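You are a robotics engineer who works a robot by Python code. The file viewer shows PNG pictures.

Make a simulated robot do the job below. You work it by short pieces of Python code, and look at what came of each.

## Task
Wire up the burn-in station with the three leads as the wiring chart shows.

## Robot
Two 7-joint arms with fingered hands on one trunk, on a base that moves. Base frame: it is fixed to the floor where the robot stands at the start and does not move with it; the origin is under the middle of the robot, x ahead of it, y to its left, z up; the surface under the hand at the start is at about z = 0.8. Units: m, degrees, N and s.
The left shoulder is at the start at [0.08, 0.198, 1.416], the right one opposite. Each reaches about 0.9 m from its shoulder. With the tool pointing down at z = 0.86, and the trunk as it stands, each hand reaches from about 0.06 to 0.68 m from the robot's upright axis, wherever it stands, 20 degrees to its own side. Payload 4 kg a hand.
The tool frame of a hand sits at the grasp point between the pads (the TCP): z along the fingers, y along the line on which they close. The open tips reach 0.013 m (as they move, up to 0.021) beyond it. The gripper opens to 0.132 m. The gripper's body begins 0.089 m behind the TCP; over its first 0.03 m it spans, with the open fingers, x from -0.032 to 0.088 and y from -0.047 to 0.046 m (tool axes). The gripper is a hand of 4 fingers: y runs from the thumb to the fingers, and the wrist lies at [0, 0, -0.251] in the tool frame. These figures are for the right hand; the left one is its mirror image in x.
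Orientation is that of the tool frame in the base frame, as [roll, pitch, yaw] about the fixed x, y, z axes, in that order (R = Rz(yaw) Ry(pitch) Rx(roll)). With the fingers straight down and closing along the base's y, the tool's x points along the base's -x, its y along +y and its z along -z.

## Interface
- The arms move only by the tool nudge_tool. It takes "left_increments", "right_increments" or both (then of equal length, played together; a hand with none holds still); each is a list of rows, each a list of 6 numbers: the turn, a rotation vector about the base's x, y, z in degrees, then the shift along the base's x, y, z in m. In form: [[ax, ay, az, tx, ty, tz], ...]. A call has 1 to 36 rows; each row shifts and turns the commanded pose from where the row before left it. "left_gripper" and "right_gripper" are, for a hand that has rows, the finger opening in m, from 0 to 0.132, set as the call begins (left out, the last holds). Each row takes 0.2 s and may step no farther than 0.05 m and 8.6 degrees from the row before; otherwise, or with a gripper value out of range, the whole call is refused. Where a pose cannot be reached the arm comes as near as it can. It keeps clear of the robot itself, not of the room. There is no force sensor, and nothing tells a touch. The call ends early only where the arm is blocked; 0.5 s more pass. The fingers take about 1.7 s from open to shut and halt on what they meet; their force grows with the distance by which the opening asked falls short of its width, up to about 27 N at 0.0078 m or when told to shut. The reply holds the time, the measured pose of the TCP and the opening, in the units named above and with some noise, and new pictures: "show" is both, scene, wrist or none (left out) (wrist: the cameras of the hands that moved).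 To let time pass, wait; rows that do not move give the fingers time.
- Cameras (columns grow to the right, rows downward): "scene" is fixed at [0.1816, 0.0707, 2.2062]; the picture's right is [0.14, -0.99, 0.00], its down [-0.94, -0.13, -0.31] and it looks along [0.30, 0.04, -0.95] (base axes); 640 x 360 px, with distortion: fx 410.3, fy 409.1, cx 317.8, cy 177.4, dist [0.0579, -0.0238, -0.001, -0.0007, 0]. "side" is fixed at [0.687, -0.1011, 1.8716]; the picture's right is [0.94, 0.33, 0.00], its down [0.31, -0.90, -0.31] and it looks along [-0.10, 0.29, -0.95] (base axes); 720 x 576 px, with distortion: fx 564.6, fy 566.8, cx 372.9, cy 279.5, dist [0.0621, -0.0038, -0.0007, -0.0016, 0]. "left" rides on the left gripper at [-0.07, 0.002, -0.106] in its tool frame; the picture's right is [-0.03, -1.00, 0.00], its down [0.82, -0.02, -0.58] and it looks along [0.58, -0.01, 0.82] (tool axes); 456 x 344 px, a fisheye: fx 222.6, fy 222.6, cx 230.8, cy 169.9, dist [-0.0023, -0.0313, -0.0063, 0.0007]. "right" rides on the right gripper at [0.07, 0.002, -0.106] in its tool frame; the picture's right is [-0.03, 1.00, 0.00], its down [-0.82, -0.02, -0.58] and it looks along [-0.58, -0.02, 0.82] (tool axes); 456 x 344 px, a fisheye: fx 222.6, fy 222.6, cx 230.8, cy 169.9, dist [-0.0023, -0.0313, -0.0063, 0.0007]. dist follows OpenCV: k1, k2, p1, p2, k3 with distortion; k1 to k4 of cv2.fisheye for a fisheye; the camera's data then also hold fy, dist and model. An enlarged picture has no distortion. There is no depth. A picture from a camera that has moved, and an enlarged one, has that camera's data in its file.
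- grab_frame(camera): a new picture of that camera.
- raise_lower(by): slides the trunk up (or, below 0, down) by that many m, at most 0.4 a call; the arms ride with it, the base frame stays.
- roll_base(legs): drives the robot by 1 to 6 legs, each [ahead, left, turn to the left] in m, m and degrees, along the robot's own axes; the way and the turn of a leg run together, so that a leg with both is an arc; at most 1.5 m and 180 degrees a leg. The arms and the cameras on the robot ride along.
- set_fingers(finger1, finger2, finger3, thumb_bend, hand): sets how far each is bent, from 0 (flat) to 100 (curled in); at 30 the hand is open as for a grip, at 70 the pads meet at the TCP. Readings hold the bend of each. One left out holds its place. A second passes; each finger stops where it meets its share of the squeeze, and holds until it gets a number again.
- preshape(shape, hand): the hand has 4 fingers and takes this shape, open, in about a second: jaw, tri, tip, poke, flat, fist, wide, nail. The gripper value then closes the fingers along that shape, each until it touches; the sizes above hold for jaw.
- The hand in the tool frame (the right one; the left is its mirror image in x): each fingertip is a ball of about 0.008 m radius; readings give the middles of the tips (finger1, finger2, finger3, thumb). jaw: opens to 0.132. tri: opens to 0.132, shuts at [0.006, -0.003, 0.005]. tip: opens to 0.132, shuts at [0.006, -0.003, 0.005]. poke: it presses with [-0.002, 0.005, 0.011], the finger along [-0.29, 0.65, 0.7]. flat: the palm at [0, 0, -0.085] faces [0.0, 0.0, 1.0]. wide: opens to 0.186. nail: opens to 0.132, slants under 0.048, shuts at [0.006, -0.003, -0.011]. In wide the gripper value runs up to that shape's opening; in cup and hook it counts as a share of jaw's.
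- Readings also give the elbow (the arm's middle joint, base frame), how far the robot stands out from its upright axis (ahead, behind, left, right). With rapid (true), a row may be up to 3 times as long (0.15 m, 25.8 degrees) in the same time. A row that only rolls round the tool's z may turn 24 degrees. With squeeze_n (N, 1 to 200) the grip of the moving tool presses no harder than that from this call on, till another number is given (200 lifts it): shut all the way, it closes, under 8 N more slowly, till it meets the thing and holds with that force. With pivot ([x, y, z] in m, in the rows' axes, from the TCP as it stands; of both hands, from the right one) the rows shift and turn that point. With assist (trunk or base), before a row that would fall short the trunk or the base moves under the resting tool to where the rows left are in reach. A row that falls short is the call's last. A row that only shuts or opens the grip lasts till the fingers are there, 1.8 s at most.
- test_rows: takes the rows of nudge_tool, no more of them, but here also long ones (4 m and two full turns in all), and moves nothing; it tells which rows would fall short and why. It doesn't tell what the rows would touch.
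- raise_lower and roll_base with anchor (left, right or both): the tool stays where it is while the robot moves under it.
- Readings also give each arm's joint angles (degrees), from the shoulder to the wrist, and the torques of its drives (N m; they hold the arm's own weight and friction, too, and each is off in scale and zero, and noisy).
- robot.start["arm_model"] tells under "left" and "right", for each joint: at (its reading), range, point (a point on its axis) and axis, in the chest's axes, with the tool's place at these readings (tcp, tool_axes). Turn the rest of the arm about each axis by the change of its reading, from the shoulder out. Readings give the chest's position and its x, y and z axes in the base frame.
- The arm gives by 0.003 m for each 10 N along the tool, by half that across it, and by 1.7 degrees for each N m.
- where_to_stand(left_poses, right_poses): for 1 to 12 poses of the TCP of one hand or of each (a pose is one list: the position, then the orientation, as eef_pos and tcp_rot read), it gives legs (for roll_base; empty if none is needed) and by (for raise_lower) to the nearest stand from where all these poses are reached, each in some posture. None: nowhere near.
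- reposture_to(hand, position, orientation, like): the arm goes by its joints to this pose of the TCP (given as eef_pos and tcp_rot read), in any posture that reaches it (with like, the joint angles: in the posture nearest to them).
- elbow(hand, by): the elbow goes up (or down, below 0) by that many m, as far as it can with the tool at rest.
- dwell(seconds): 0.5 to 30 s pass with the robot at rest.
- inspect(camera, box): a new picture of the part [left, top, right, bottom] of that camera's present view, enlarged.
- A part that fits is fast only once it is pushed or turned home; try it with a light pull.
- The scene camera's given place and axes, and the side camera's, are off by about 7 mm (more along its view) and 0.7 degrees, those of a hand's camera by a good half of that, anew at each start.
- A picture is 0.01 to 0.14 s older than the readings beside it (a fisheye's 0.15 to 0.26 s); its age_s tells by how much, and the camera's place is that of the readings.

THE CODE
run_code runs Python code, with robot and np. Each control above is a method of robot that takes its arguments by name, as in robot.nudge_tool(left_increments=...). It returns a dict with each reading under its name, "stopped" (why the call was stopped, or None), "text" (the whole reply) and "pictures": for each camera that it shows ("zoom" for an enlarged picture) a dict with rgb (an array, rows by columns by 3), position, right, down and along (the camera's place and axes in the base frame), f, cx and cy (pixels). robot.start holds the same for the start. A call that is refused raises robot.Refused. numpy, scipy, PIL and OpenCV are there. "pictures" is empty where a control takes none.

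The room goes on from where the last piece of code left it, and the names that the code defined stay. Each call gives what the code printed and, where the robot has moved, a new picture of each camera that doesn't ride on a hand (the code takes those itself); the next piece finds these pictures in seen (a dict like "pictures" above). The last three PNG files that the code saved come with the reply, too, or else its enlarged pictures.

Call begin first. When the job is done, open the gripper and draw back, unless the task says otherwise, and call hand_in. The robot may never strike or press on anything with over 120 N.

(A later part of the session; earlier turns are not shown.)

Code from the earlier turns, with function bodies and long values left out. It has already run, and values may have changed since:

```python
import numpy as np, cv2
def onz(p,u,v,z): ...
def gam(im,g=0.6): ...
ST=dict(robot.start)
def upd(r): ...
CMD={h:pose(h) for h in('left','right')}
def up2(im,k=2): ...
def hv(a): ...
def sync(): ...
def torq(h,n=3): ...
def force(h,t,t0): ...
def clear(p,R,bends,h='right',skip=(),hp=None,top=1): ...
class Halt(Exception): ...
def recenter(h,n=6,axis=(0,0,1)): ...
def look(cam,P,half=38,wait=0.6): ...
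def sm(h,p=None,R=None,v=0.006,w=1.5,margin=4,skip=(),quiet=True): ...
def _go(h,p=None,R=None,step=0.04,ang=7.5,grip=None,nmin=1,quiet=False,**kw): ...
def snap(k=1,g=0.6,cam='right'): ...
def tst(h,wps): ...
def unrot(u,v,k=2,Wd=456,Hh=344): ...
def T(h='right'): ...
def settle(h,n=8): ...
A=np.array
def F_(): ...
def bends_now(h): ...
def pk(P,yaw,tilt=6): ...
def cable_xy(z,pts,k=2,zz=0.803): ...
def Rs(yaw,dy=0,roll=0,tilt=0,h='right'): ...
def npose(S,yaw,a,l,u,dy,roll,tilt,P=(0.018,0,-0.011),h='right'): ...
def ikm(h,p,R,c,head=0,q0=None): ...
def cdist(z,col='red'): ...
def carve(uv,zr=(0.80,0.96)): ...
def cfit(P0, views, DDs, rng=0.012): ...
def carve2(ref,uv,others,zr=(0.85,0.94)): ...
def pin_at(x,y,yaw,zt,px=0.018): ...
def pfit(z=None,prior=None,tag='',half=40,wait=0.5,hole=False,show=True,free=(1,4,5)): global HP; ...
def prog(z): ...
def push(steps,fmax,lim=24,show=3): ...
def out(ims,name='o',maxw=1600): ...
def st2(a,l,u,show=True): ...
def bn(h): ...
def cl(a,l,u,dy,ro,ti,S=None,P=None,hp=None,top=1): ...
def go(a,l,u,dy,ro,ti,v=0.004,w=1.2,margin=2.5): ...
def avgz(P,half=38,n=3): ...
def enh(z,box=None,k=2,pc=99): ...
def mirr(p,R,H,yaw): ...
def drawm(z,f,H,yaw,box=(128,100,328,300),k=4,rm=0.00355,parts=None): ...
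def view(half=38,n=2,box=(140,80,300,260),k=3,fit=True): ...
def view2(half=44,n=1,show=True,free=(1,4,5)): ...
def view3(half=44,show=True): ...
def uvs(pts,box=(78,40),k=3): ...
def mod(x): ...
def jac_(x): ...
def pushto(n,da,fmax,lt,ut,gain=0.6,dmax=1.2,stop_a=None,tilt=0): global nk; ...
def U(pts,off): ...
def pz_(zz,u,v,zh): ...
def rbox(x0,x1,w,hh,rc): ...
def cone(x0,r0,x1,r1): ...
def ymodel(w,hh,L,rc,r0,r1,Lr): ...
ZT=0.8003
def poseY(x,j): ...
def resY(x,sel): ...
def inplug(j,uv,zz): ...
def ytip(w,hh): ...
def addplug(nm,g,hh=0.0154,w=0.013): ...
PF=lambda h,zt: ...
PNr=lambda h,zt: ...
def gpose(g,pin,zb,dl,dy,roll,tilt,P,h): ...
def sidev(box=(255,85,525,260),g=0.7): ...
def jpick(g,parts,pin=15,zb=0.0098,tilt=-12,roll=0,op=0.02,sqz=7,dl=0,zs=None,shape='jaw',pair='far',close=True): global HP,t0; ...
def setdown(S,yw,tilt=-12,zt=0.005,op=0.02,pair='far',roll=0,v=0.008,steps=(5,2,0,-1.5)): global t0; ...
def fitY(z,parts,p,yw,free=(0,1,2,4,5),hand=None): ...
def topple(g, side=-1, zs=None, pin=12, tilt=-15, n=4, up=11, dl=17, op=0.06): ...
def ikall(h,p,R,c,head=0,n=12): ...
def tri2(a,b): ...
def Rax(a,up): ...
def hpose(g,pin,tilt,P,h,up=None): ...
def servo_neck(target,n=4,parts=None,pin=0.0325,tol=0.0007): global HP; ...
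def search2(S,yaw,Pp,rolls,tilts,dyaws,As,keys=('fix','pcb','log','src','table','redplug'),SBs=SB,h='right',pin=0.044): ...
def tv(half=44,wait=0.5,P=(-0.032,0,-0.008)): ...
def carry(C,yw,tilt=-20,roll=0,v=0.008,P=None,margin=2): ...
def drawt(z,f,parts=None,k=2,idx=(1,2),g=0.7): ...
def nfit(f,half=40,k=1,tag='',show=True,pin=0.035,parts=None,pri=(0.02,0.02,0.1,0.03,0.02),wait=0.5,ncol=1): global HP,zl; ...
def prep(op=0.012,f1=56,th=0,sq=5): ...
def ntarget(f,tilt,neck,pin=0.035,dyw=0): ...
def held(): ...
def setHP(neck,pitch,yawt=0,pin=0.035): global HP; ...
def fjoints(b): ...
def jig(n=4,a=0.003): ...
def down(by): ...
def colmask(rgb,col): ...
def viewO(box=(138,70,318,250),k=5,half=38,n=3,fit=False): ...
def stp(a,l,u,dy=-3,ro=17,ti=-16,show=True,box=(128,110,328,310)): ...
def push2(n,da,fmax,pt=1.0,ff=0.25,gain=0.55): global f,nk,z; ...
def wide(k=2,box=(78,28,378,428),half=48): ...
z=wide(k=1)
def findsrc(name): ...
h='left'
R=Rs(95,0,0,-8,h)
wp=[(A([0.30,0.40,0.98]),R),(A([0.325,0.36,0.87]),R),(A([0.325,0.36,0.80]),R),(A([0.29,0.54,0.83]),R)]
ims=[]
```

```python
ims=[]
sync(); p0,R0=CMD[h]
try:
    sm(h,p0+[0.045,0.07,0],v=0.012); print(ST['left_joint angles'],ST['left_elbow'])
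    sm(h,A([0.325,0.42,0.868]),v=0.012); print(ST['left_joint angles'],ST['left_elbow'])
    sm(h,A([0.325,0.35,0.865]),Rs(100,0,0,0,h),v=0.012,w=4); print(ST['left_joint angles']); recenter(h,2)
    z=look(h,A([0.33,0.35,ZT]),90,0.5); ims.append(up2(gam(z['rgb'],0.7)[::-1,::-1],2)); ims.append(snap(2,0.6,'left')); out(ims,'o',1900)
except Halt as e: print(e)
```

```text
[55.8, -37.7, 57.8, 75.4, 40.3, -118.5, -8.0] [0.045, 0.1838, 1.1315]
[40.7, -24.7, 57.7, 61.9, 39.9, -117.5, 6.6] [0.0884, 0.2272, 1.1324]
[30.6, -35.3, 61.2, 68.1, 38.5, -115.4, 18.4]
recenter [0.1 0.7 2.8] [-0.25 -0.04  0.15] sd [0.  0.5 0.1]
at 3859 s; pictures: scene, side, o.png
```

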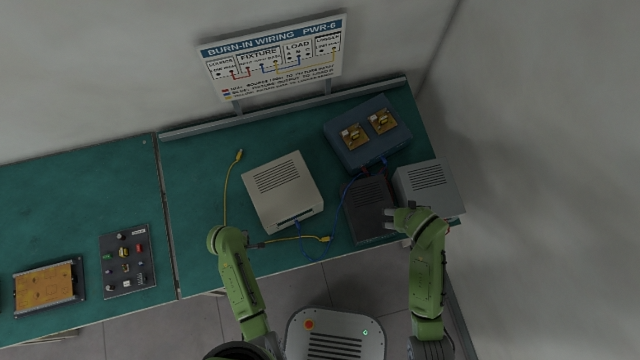

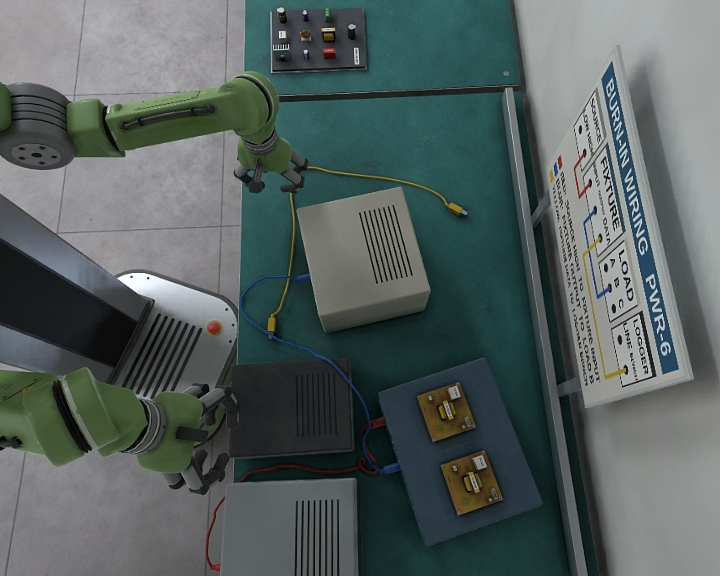

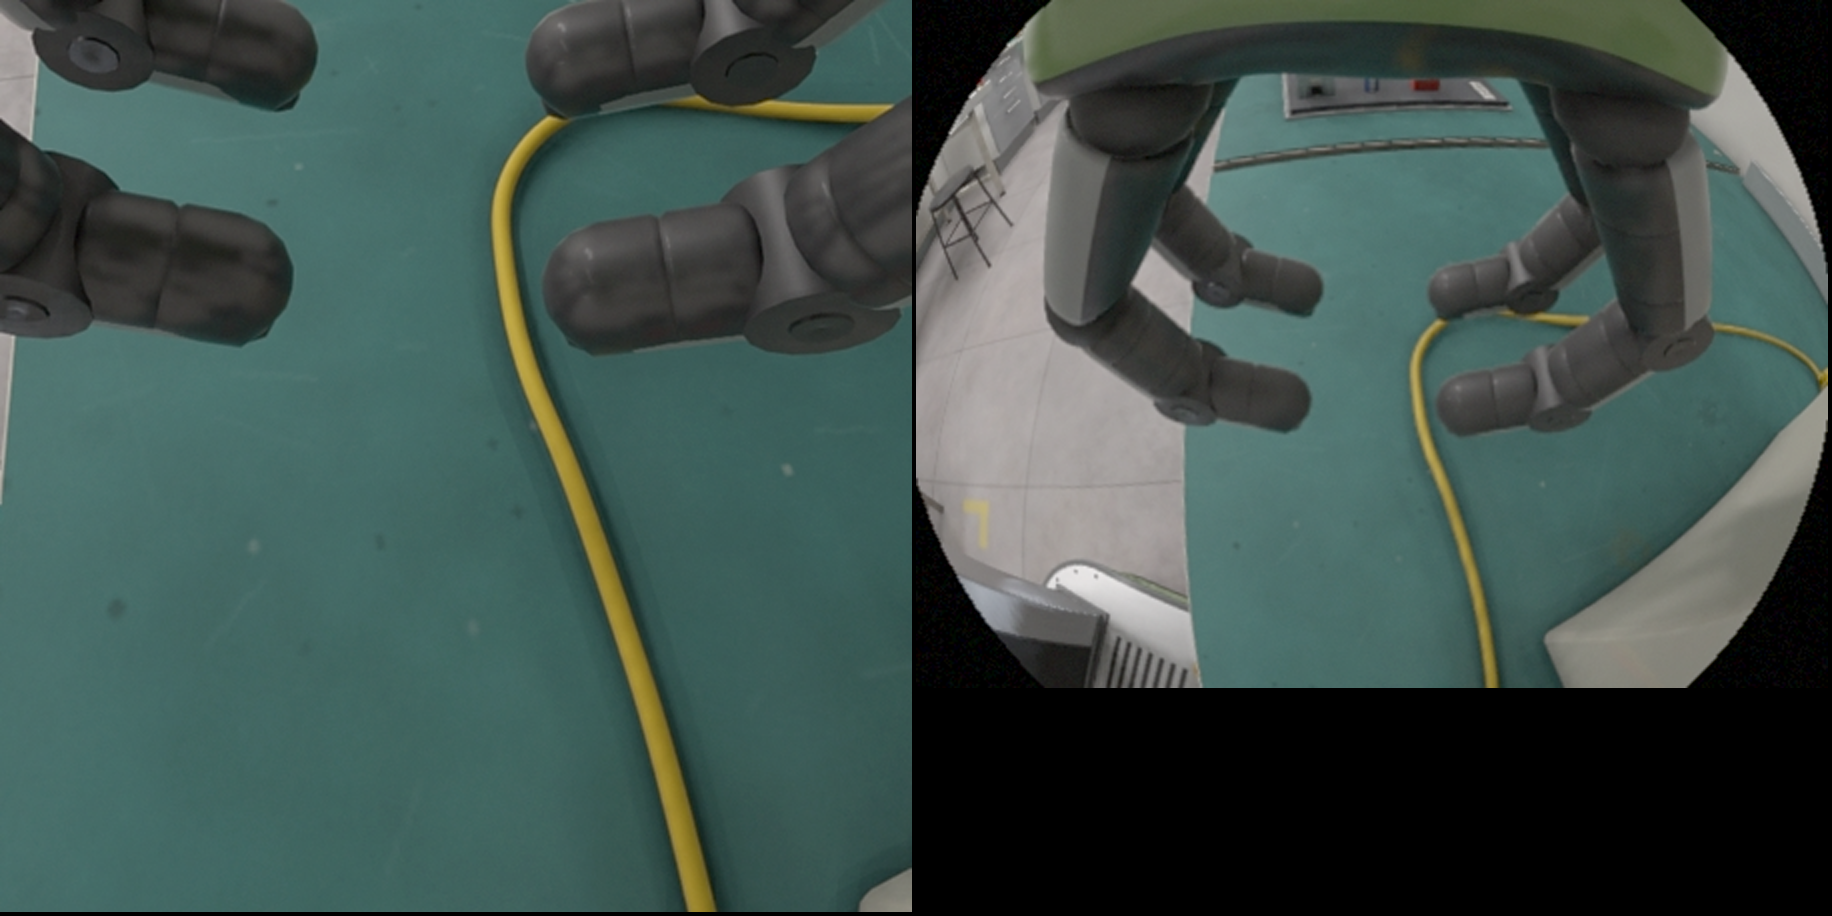

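```python
ims=[]
c1,c2=[onz(z,*unrot(u,v,2,456,456),ZT+0.003) for u,v in ((504,260),(545,420))]; yw=np.degrees(np.arctan2(*(c1-c2)[[1,0]])); print(c1,c2,yw)
Cm=(c1+c2)/2; R=Rs(yw,0,0,0,h); p=Cm.copy(); p[2]=ZT+0.0085-0.011
print(clear(p,R,bends_now(h),h,top=3))
sm(h,p+[0,0,0.015],R,v=0.008,w=3,margin=2); recenter(h,2); t0=torq(h,2)
z=look(h,Cm,70,0.5); ims.append(gam(z['rgb'],0.7)[::-1,::-1])
upd(robot.nudge_tool(left_increments=[[0]*6],left_gripper=0.018)); settle(h)
for dz in (6,3,1.5,0,-1.2,-2.4):
    _go(h,p+[0,0,dz*0.001],R,nmin=2,quiet=True); F=force(h,torq(h,1),t0); print(dz,np.round(F,1))
    if F[2]<-2: break
z=look(h,Cm,70,0.5); ims.append(gam(z['rgb'],0.7)[::-1,::-1])
upd(robot.nudge_tool(left_increments=[[0]*6],left_gripper=0.0,squeeze_n=5)); print(settle(h))
z=look(h,Cm,70,0.5); ims.append(gam(z['rgb'],0.7)[::-1,::-1])
sm(h,CMD[h][0]+[0,0,0.015],v=0.004,margin=-9); z=look(h,Cm+[0,0,0.015],70,0.5); ims.append(gam(z['rgb'],0.7)[::-1,::-1]); print(T(h))
out(ims,'o',1900)
```

```text
[0.3393 0.3785 0.8033] [0.352  0.3451 0.8033] 110.8138613032499
[(0.3, 'table', 'f1.2'), (8.9, 'load', 'cam'), (278.2, 'log', 'cam')]
recenter [0.8 0.6 0.9] [ 0.13 -0.06 -0.41] sd [0.7 0.  0.2]
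6 [-0.7 -0.6  1. ]
3 [ 0.1 -0.  -0.3]
1.5 [-0.  -0.2  0. ]
0 [-0.1 -0.1 -0.3]
-1.2 [-0.7 -1.1  0.1]
-2.4 [-0.1  0.6 -3.4]
[[-18.1, 7.2, -9.3], [18.0, 7.2, -9.6], [17.9, -7.0, -10.2], [-17.5, -8.4, -9.8]]
[[-18.1, 7.2, -9.3], [18.0, 7.2, -9.6], [17.9, -7.0, -10.2], [-17.5, -8.4, -9.8]]
at 3881 s; pictures: scene, side, o.png
```

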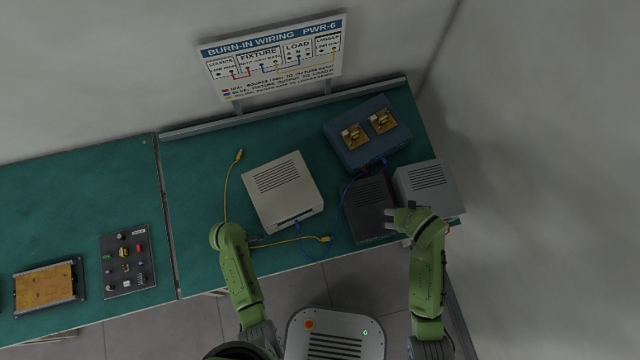

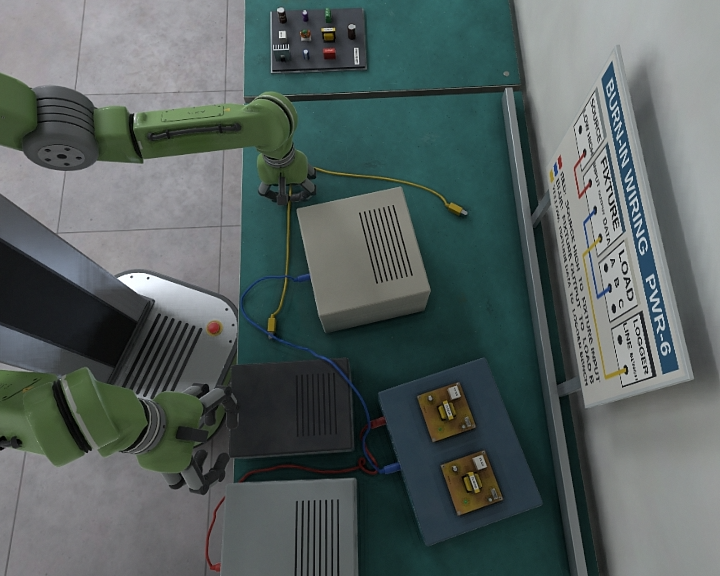

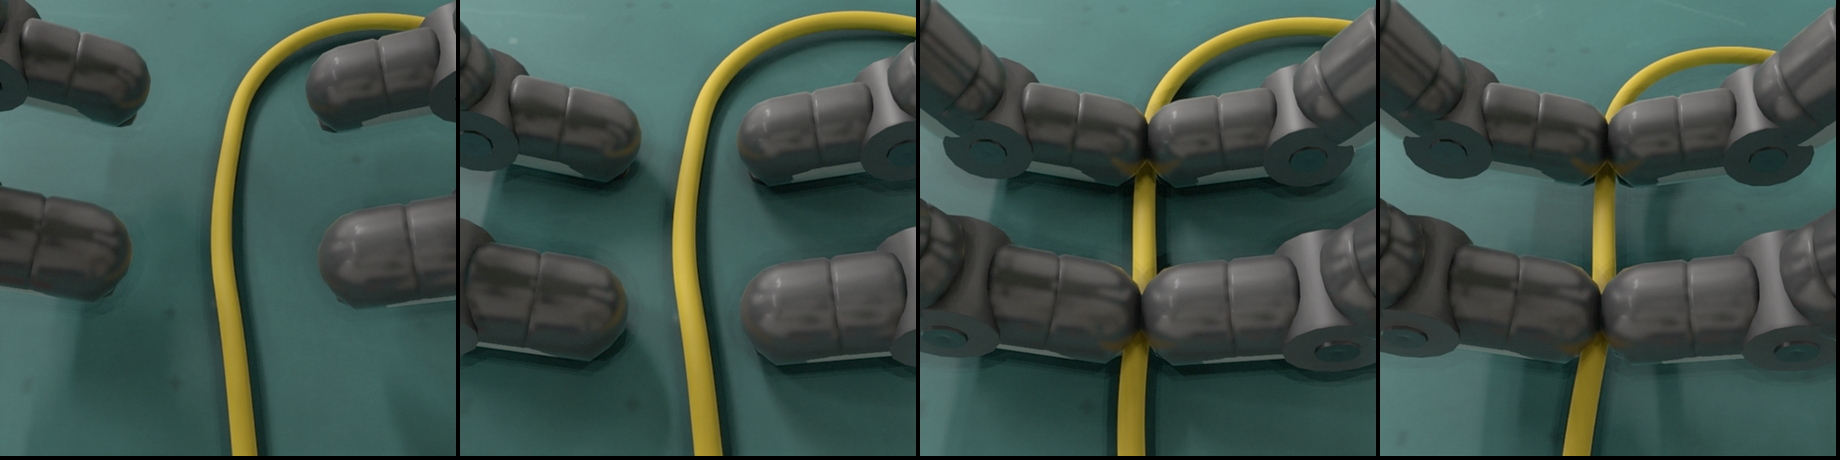

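```python
ims=[]
for i in range(3):
    sm(h,CMD[h][0]+hv(98)*0.045,v=0.004,margin=2); ims.append(sidev((225,190,365,350),0.7)[::2,::2])
ims.append(snap(1,0.6,'left')); out(ims,'o',1900); print(T(h))
```

```text
[[-18.1, 7.2, -9.3], [18.0, 7.2, -9.6], [17.9, -7.0, -10.2], [-17.5, -8.4, -9.8]]
at 3892 s; pictures: scene, side, o.png
```

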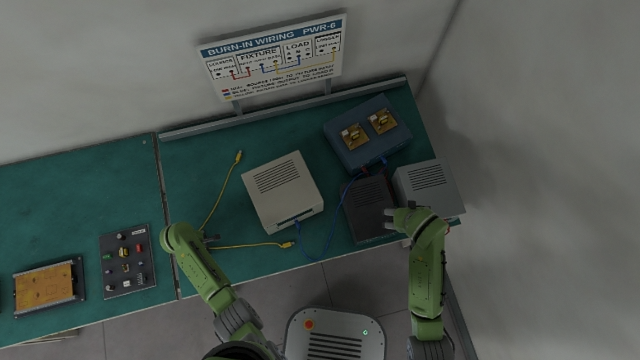

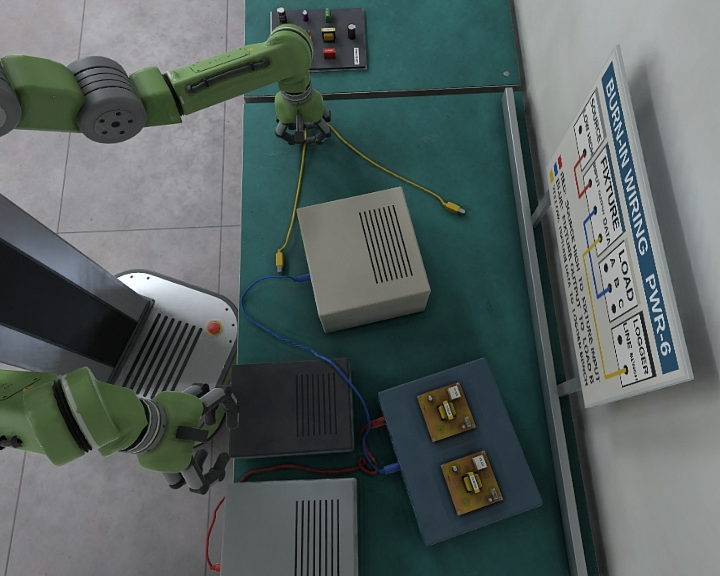

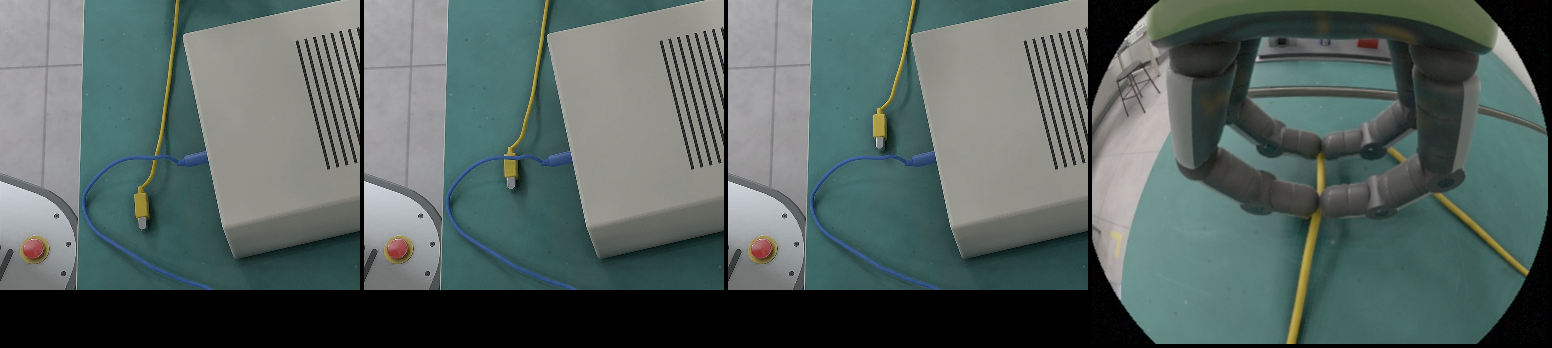

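```python
ims=[]
R1=Rs(80,0,0,15,h)
wp=[(A([0.33,0.53,0.92]),CMD[h][1]),(A([0.40,0.54,1.05]),R1),(A([0.45,0.54,1.14]),R1),(A([0.55,0.53,1.14]),R1),(A([0.50,0.53,1.04]),R1),(A([0.36,0.53,0.83]),CMD[h][1])]
print(tst(h,wp))
try:
    for p,R in wp[:3]:
        sm(h,p,R,v=0.006,w=2); ims.append(sidev((225,60,485,300),0.7)[::2,::2]); print(ST['left_joint angles'])
except Halt as e: print(e)
ims.append(snap(1,0.6,'left')); out(ims,'o',1900)
```

```text
every row is in reach
[51.1, -8.5, 60.0, 46.6, 41.6, -121.2, 11.9]
[40.6, -5.9, 68.4, 53.1, 37.3, -130.5, -5.7]
[36.9, 9.0, 74.5, 37.5, 43.9, -141.3, 4.3]
at 3910 s; pictures: scene, side, o.png
```

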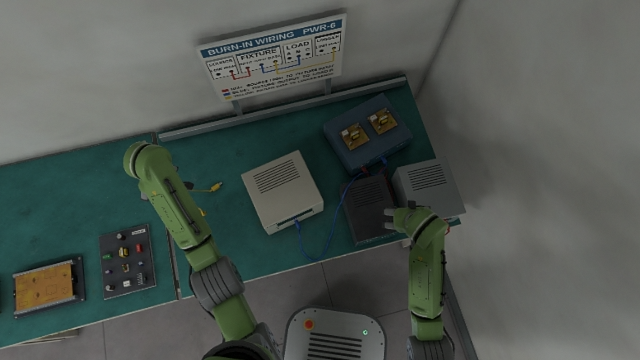

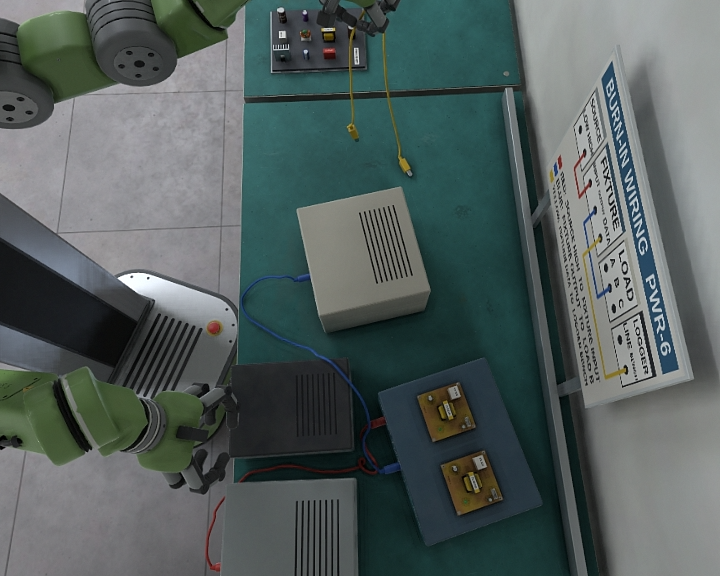

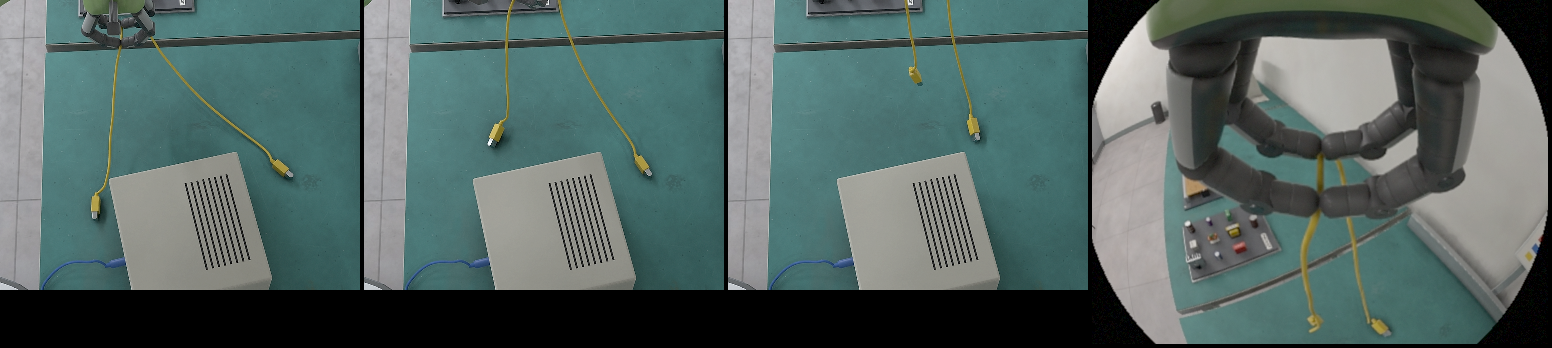

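```python
ims=[]
R2=Rs(95,0,0,5,h)
try:
    for p,R in [(A([0.45,0.46,1.125]),R1),(A([0.42,0.46,1.08]),R1),(A([0.35,0.465,1.00]),R2),(A([0.29,0.47,0.90]),R2),(A([0.275,0.47,0.83]),R2)]:
        sm(h,p,R,v=0.005,w=2); ims.append(sidev((225,60,485,300),0.7)[::2,::2]); print(ST['left_joint angles'])
except Halt as e: print(e)
ims.append(snap(1,0.6,'left')); out(ims,'o',1900)
```

```text
[28.2, -5.9, 85.5, 41.1, 44.0, -143.8, 14.1]
[30.2, -15.9, 83.0, 50.6, 39.9, -137.4, 8.2]
[40.4, -25.4, 82.2, 50.9, 44.1, -132.1, 12.8]
[47.3, -31.9, 69.1, 59.6, 33.9, -114.2, -4.0]
[49.1, -28.4, 59.0, 56.8, 27.5, -100.9, -11.7]
at 3940 s; pictures: scene, side, o.png
```

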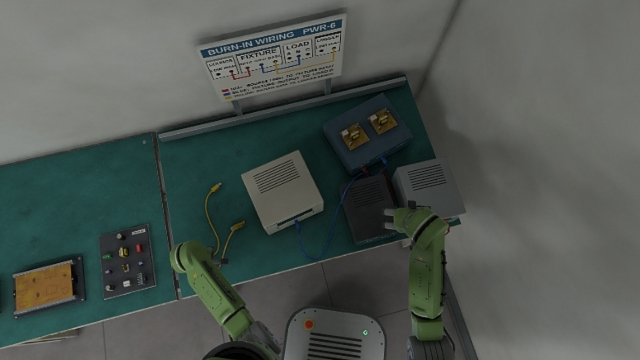

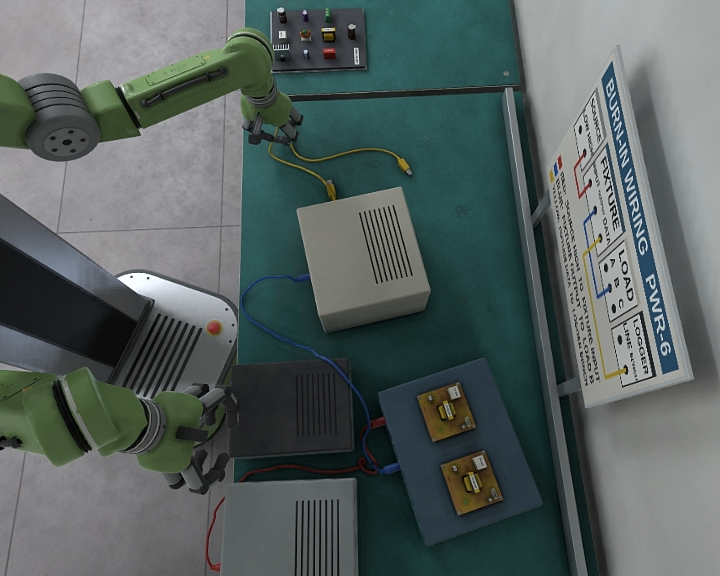

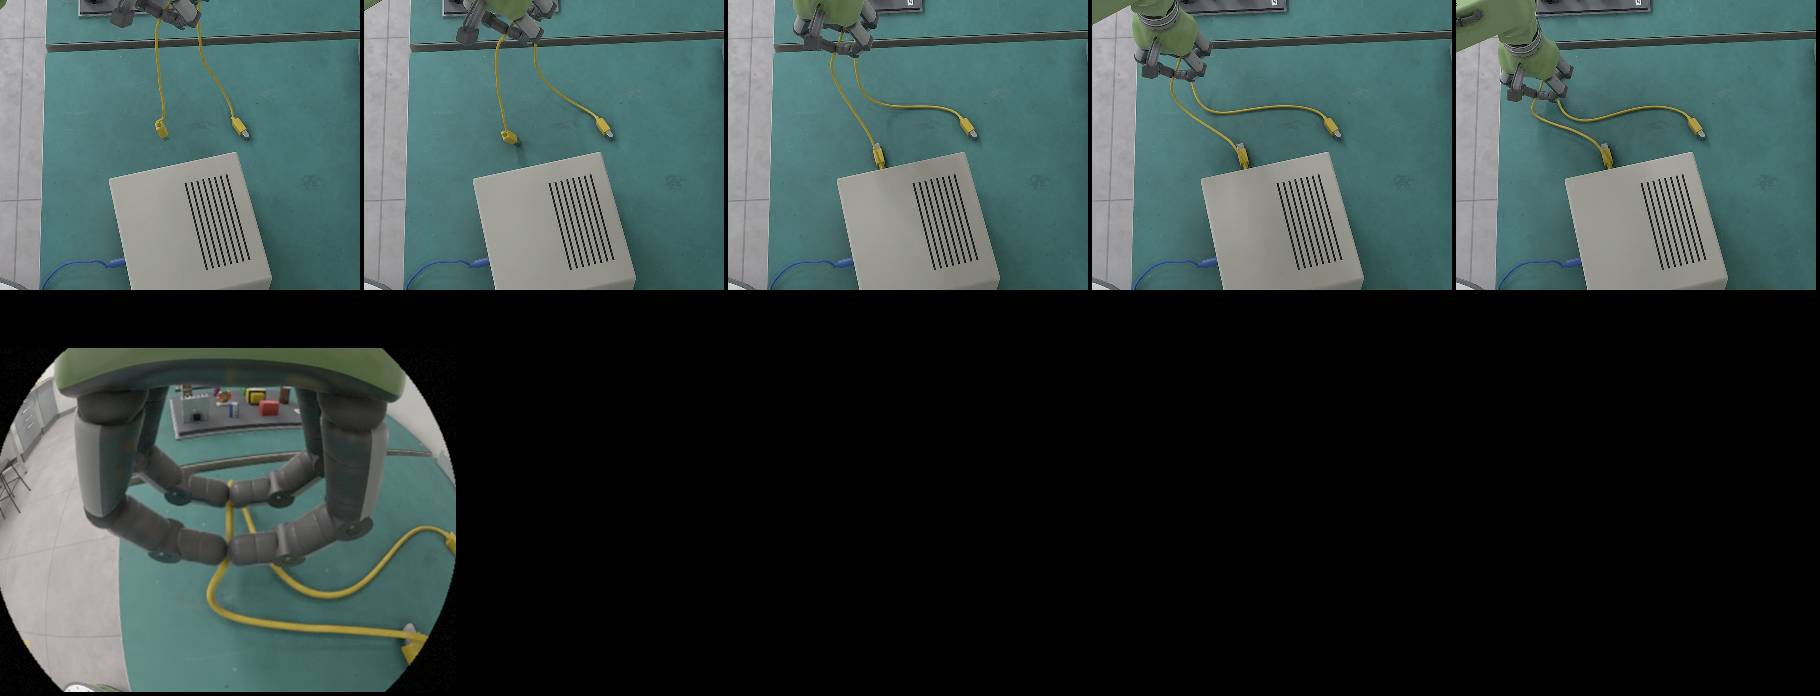

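```python
ims=[]
try:
    for p in [A([0.23,0.50,0.86]),A([0.19,0.525,0.87]),A([0.155,0.545,0.875])]:
        sm(h,p,R2,v=0.004,w=2); ims.append(sidev((225,90,445,230),0.7)); print(ST['left_joint angles'])
except Halt as e: print(e)
out(ims,'o',1900)
```

```text
[58.3, -31.3, 63.0, 60.2, 30.6, -106.2, -18.7]
[66.2, -31.0, 63.7, 60.8, 32.1, -108.0, -25.8]
[73.0, -29.5, 63.5, 60.4, 33.0, -108.8, -32.2]
at 3952 s; pictures: scene, side, o.png
```

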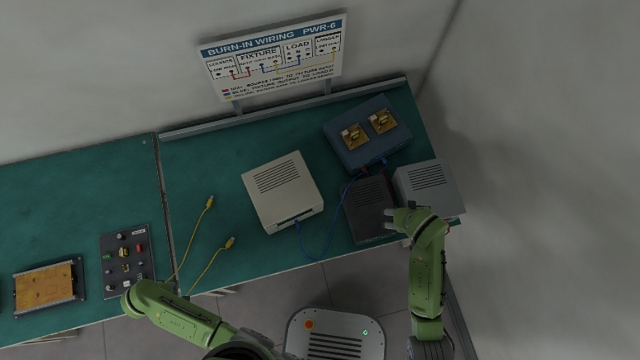

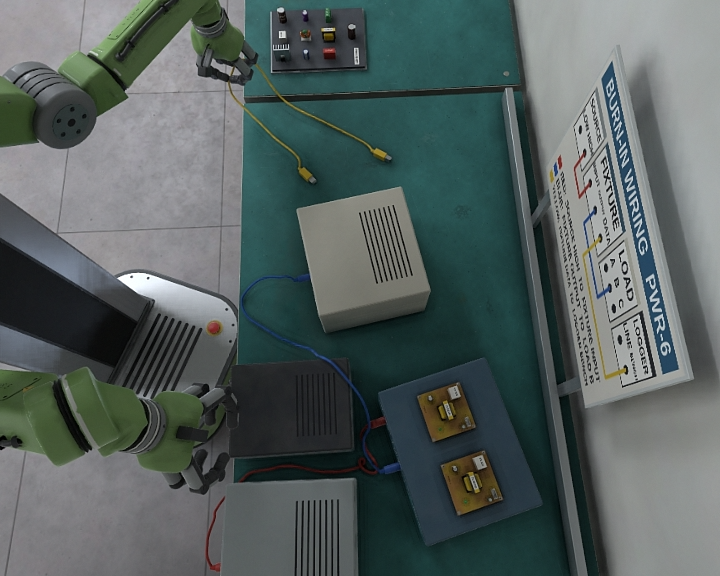

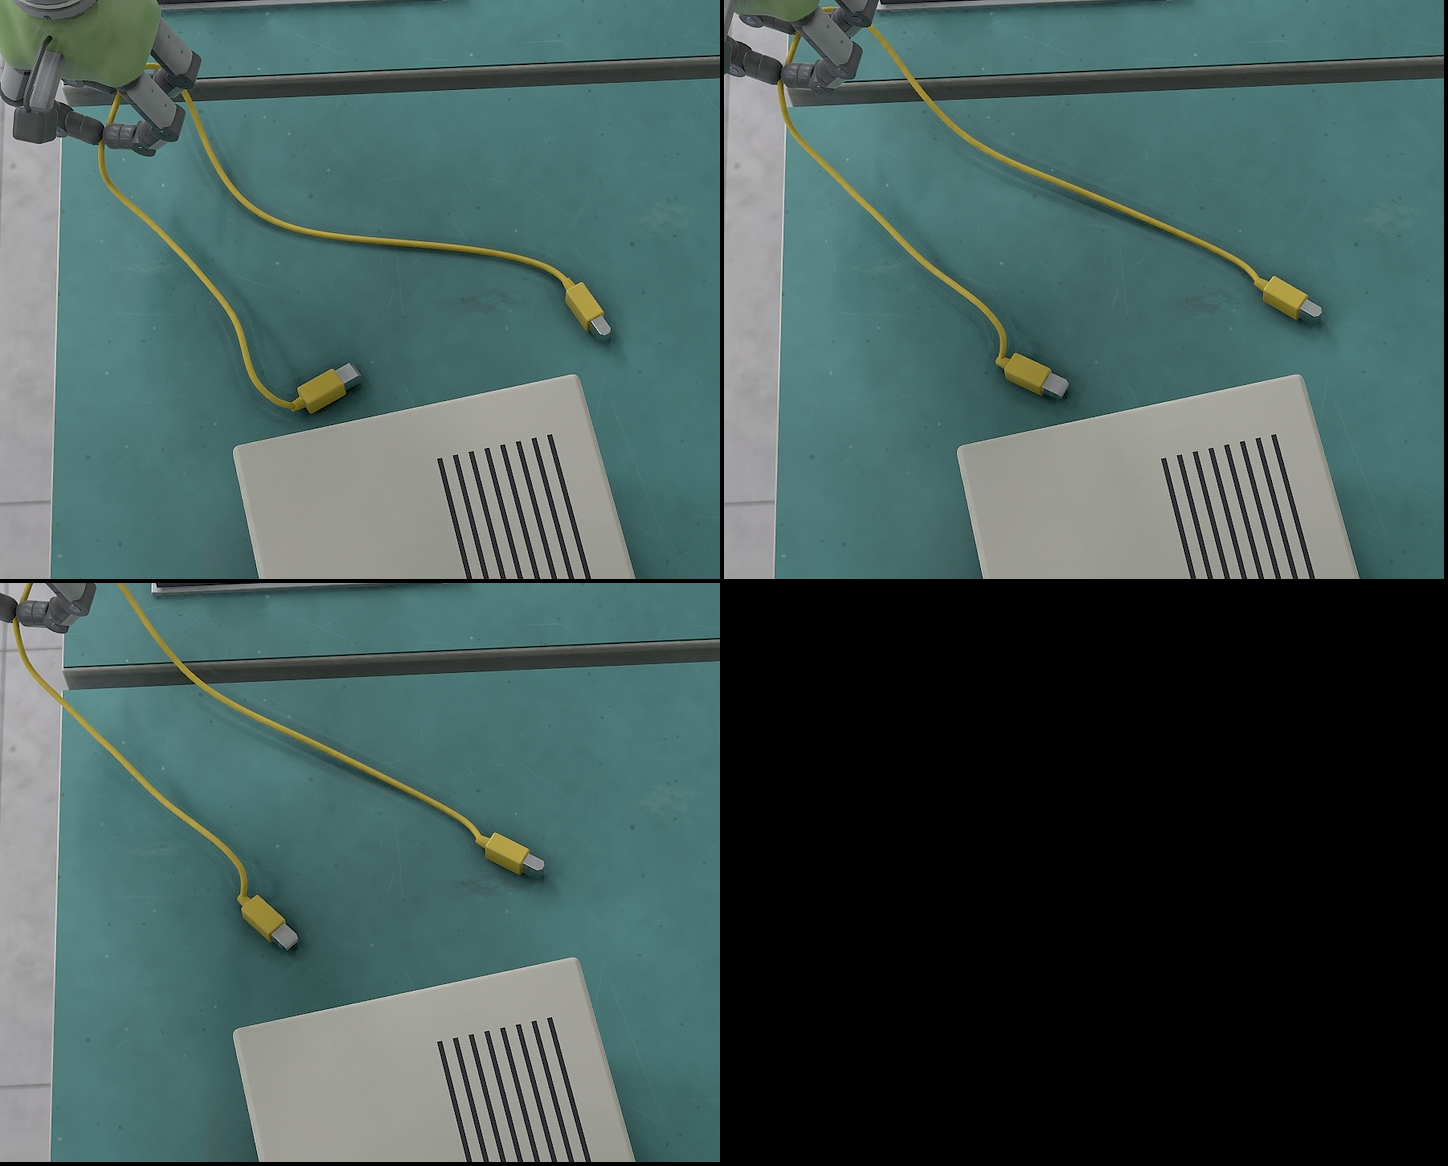

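```python
ims=[]
try:
    for p in [A([0.21,0.51,0.86]),A([0.265,0.485,0.815])]:
        sm(h,p,R2,v=0.004,w=2)
    upd(robot.nudge_tool(left_increments=[[0]*6],left_gripper=0.03,squeeze_n=200)); settle(h)
    sm(h,CMD[h][0]+[0,0,0.06],v=0.008); ims.append(sidev((225,90,445,230),0.7))
    sm(h,A([0.36,0.40,0.87]),Rs(10,0,0,-5,h),v=0.01,w=5); print(ST['left_joint angles'])
    z=look(h,A([0.37,0.39,ZT]),56,0.6); ims.append(up2(gam(z['rgb'],0.7)[::-1,::-1],2)); ims.append(snap(1,0.6,'left'))
except Halt as e: print(e)
out(ims,'o',1900)
```

```text
[33.6, -18.7, 59.5, 52.2, 38.9, -120.1, -71.8]
at 3974 s; pictures: scene, side, o.png
```

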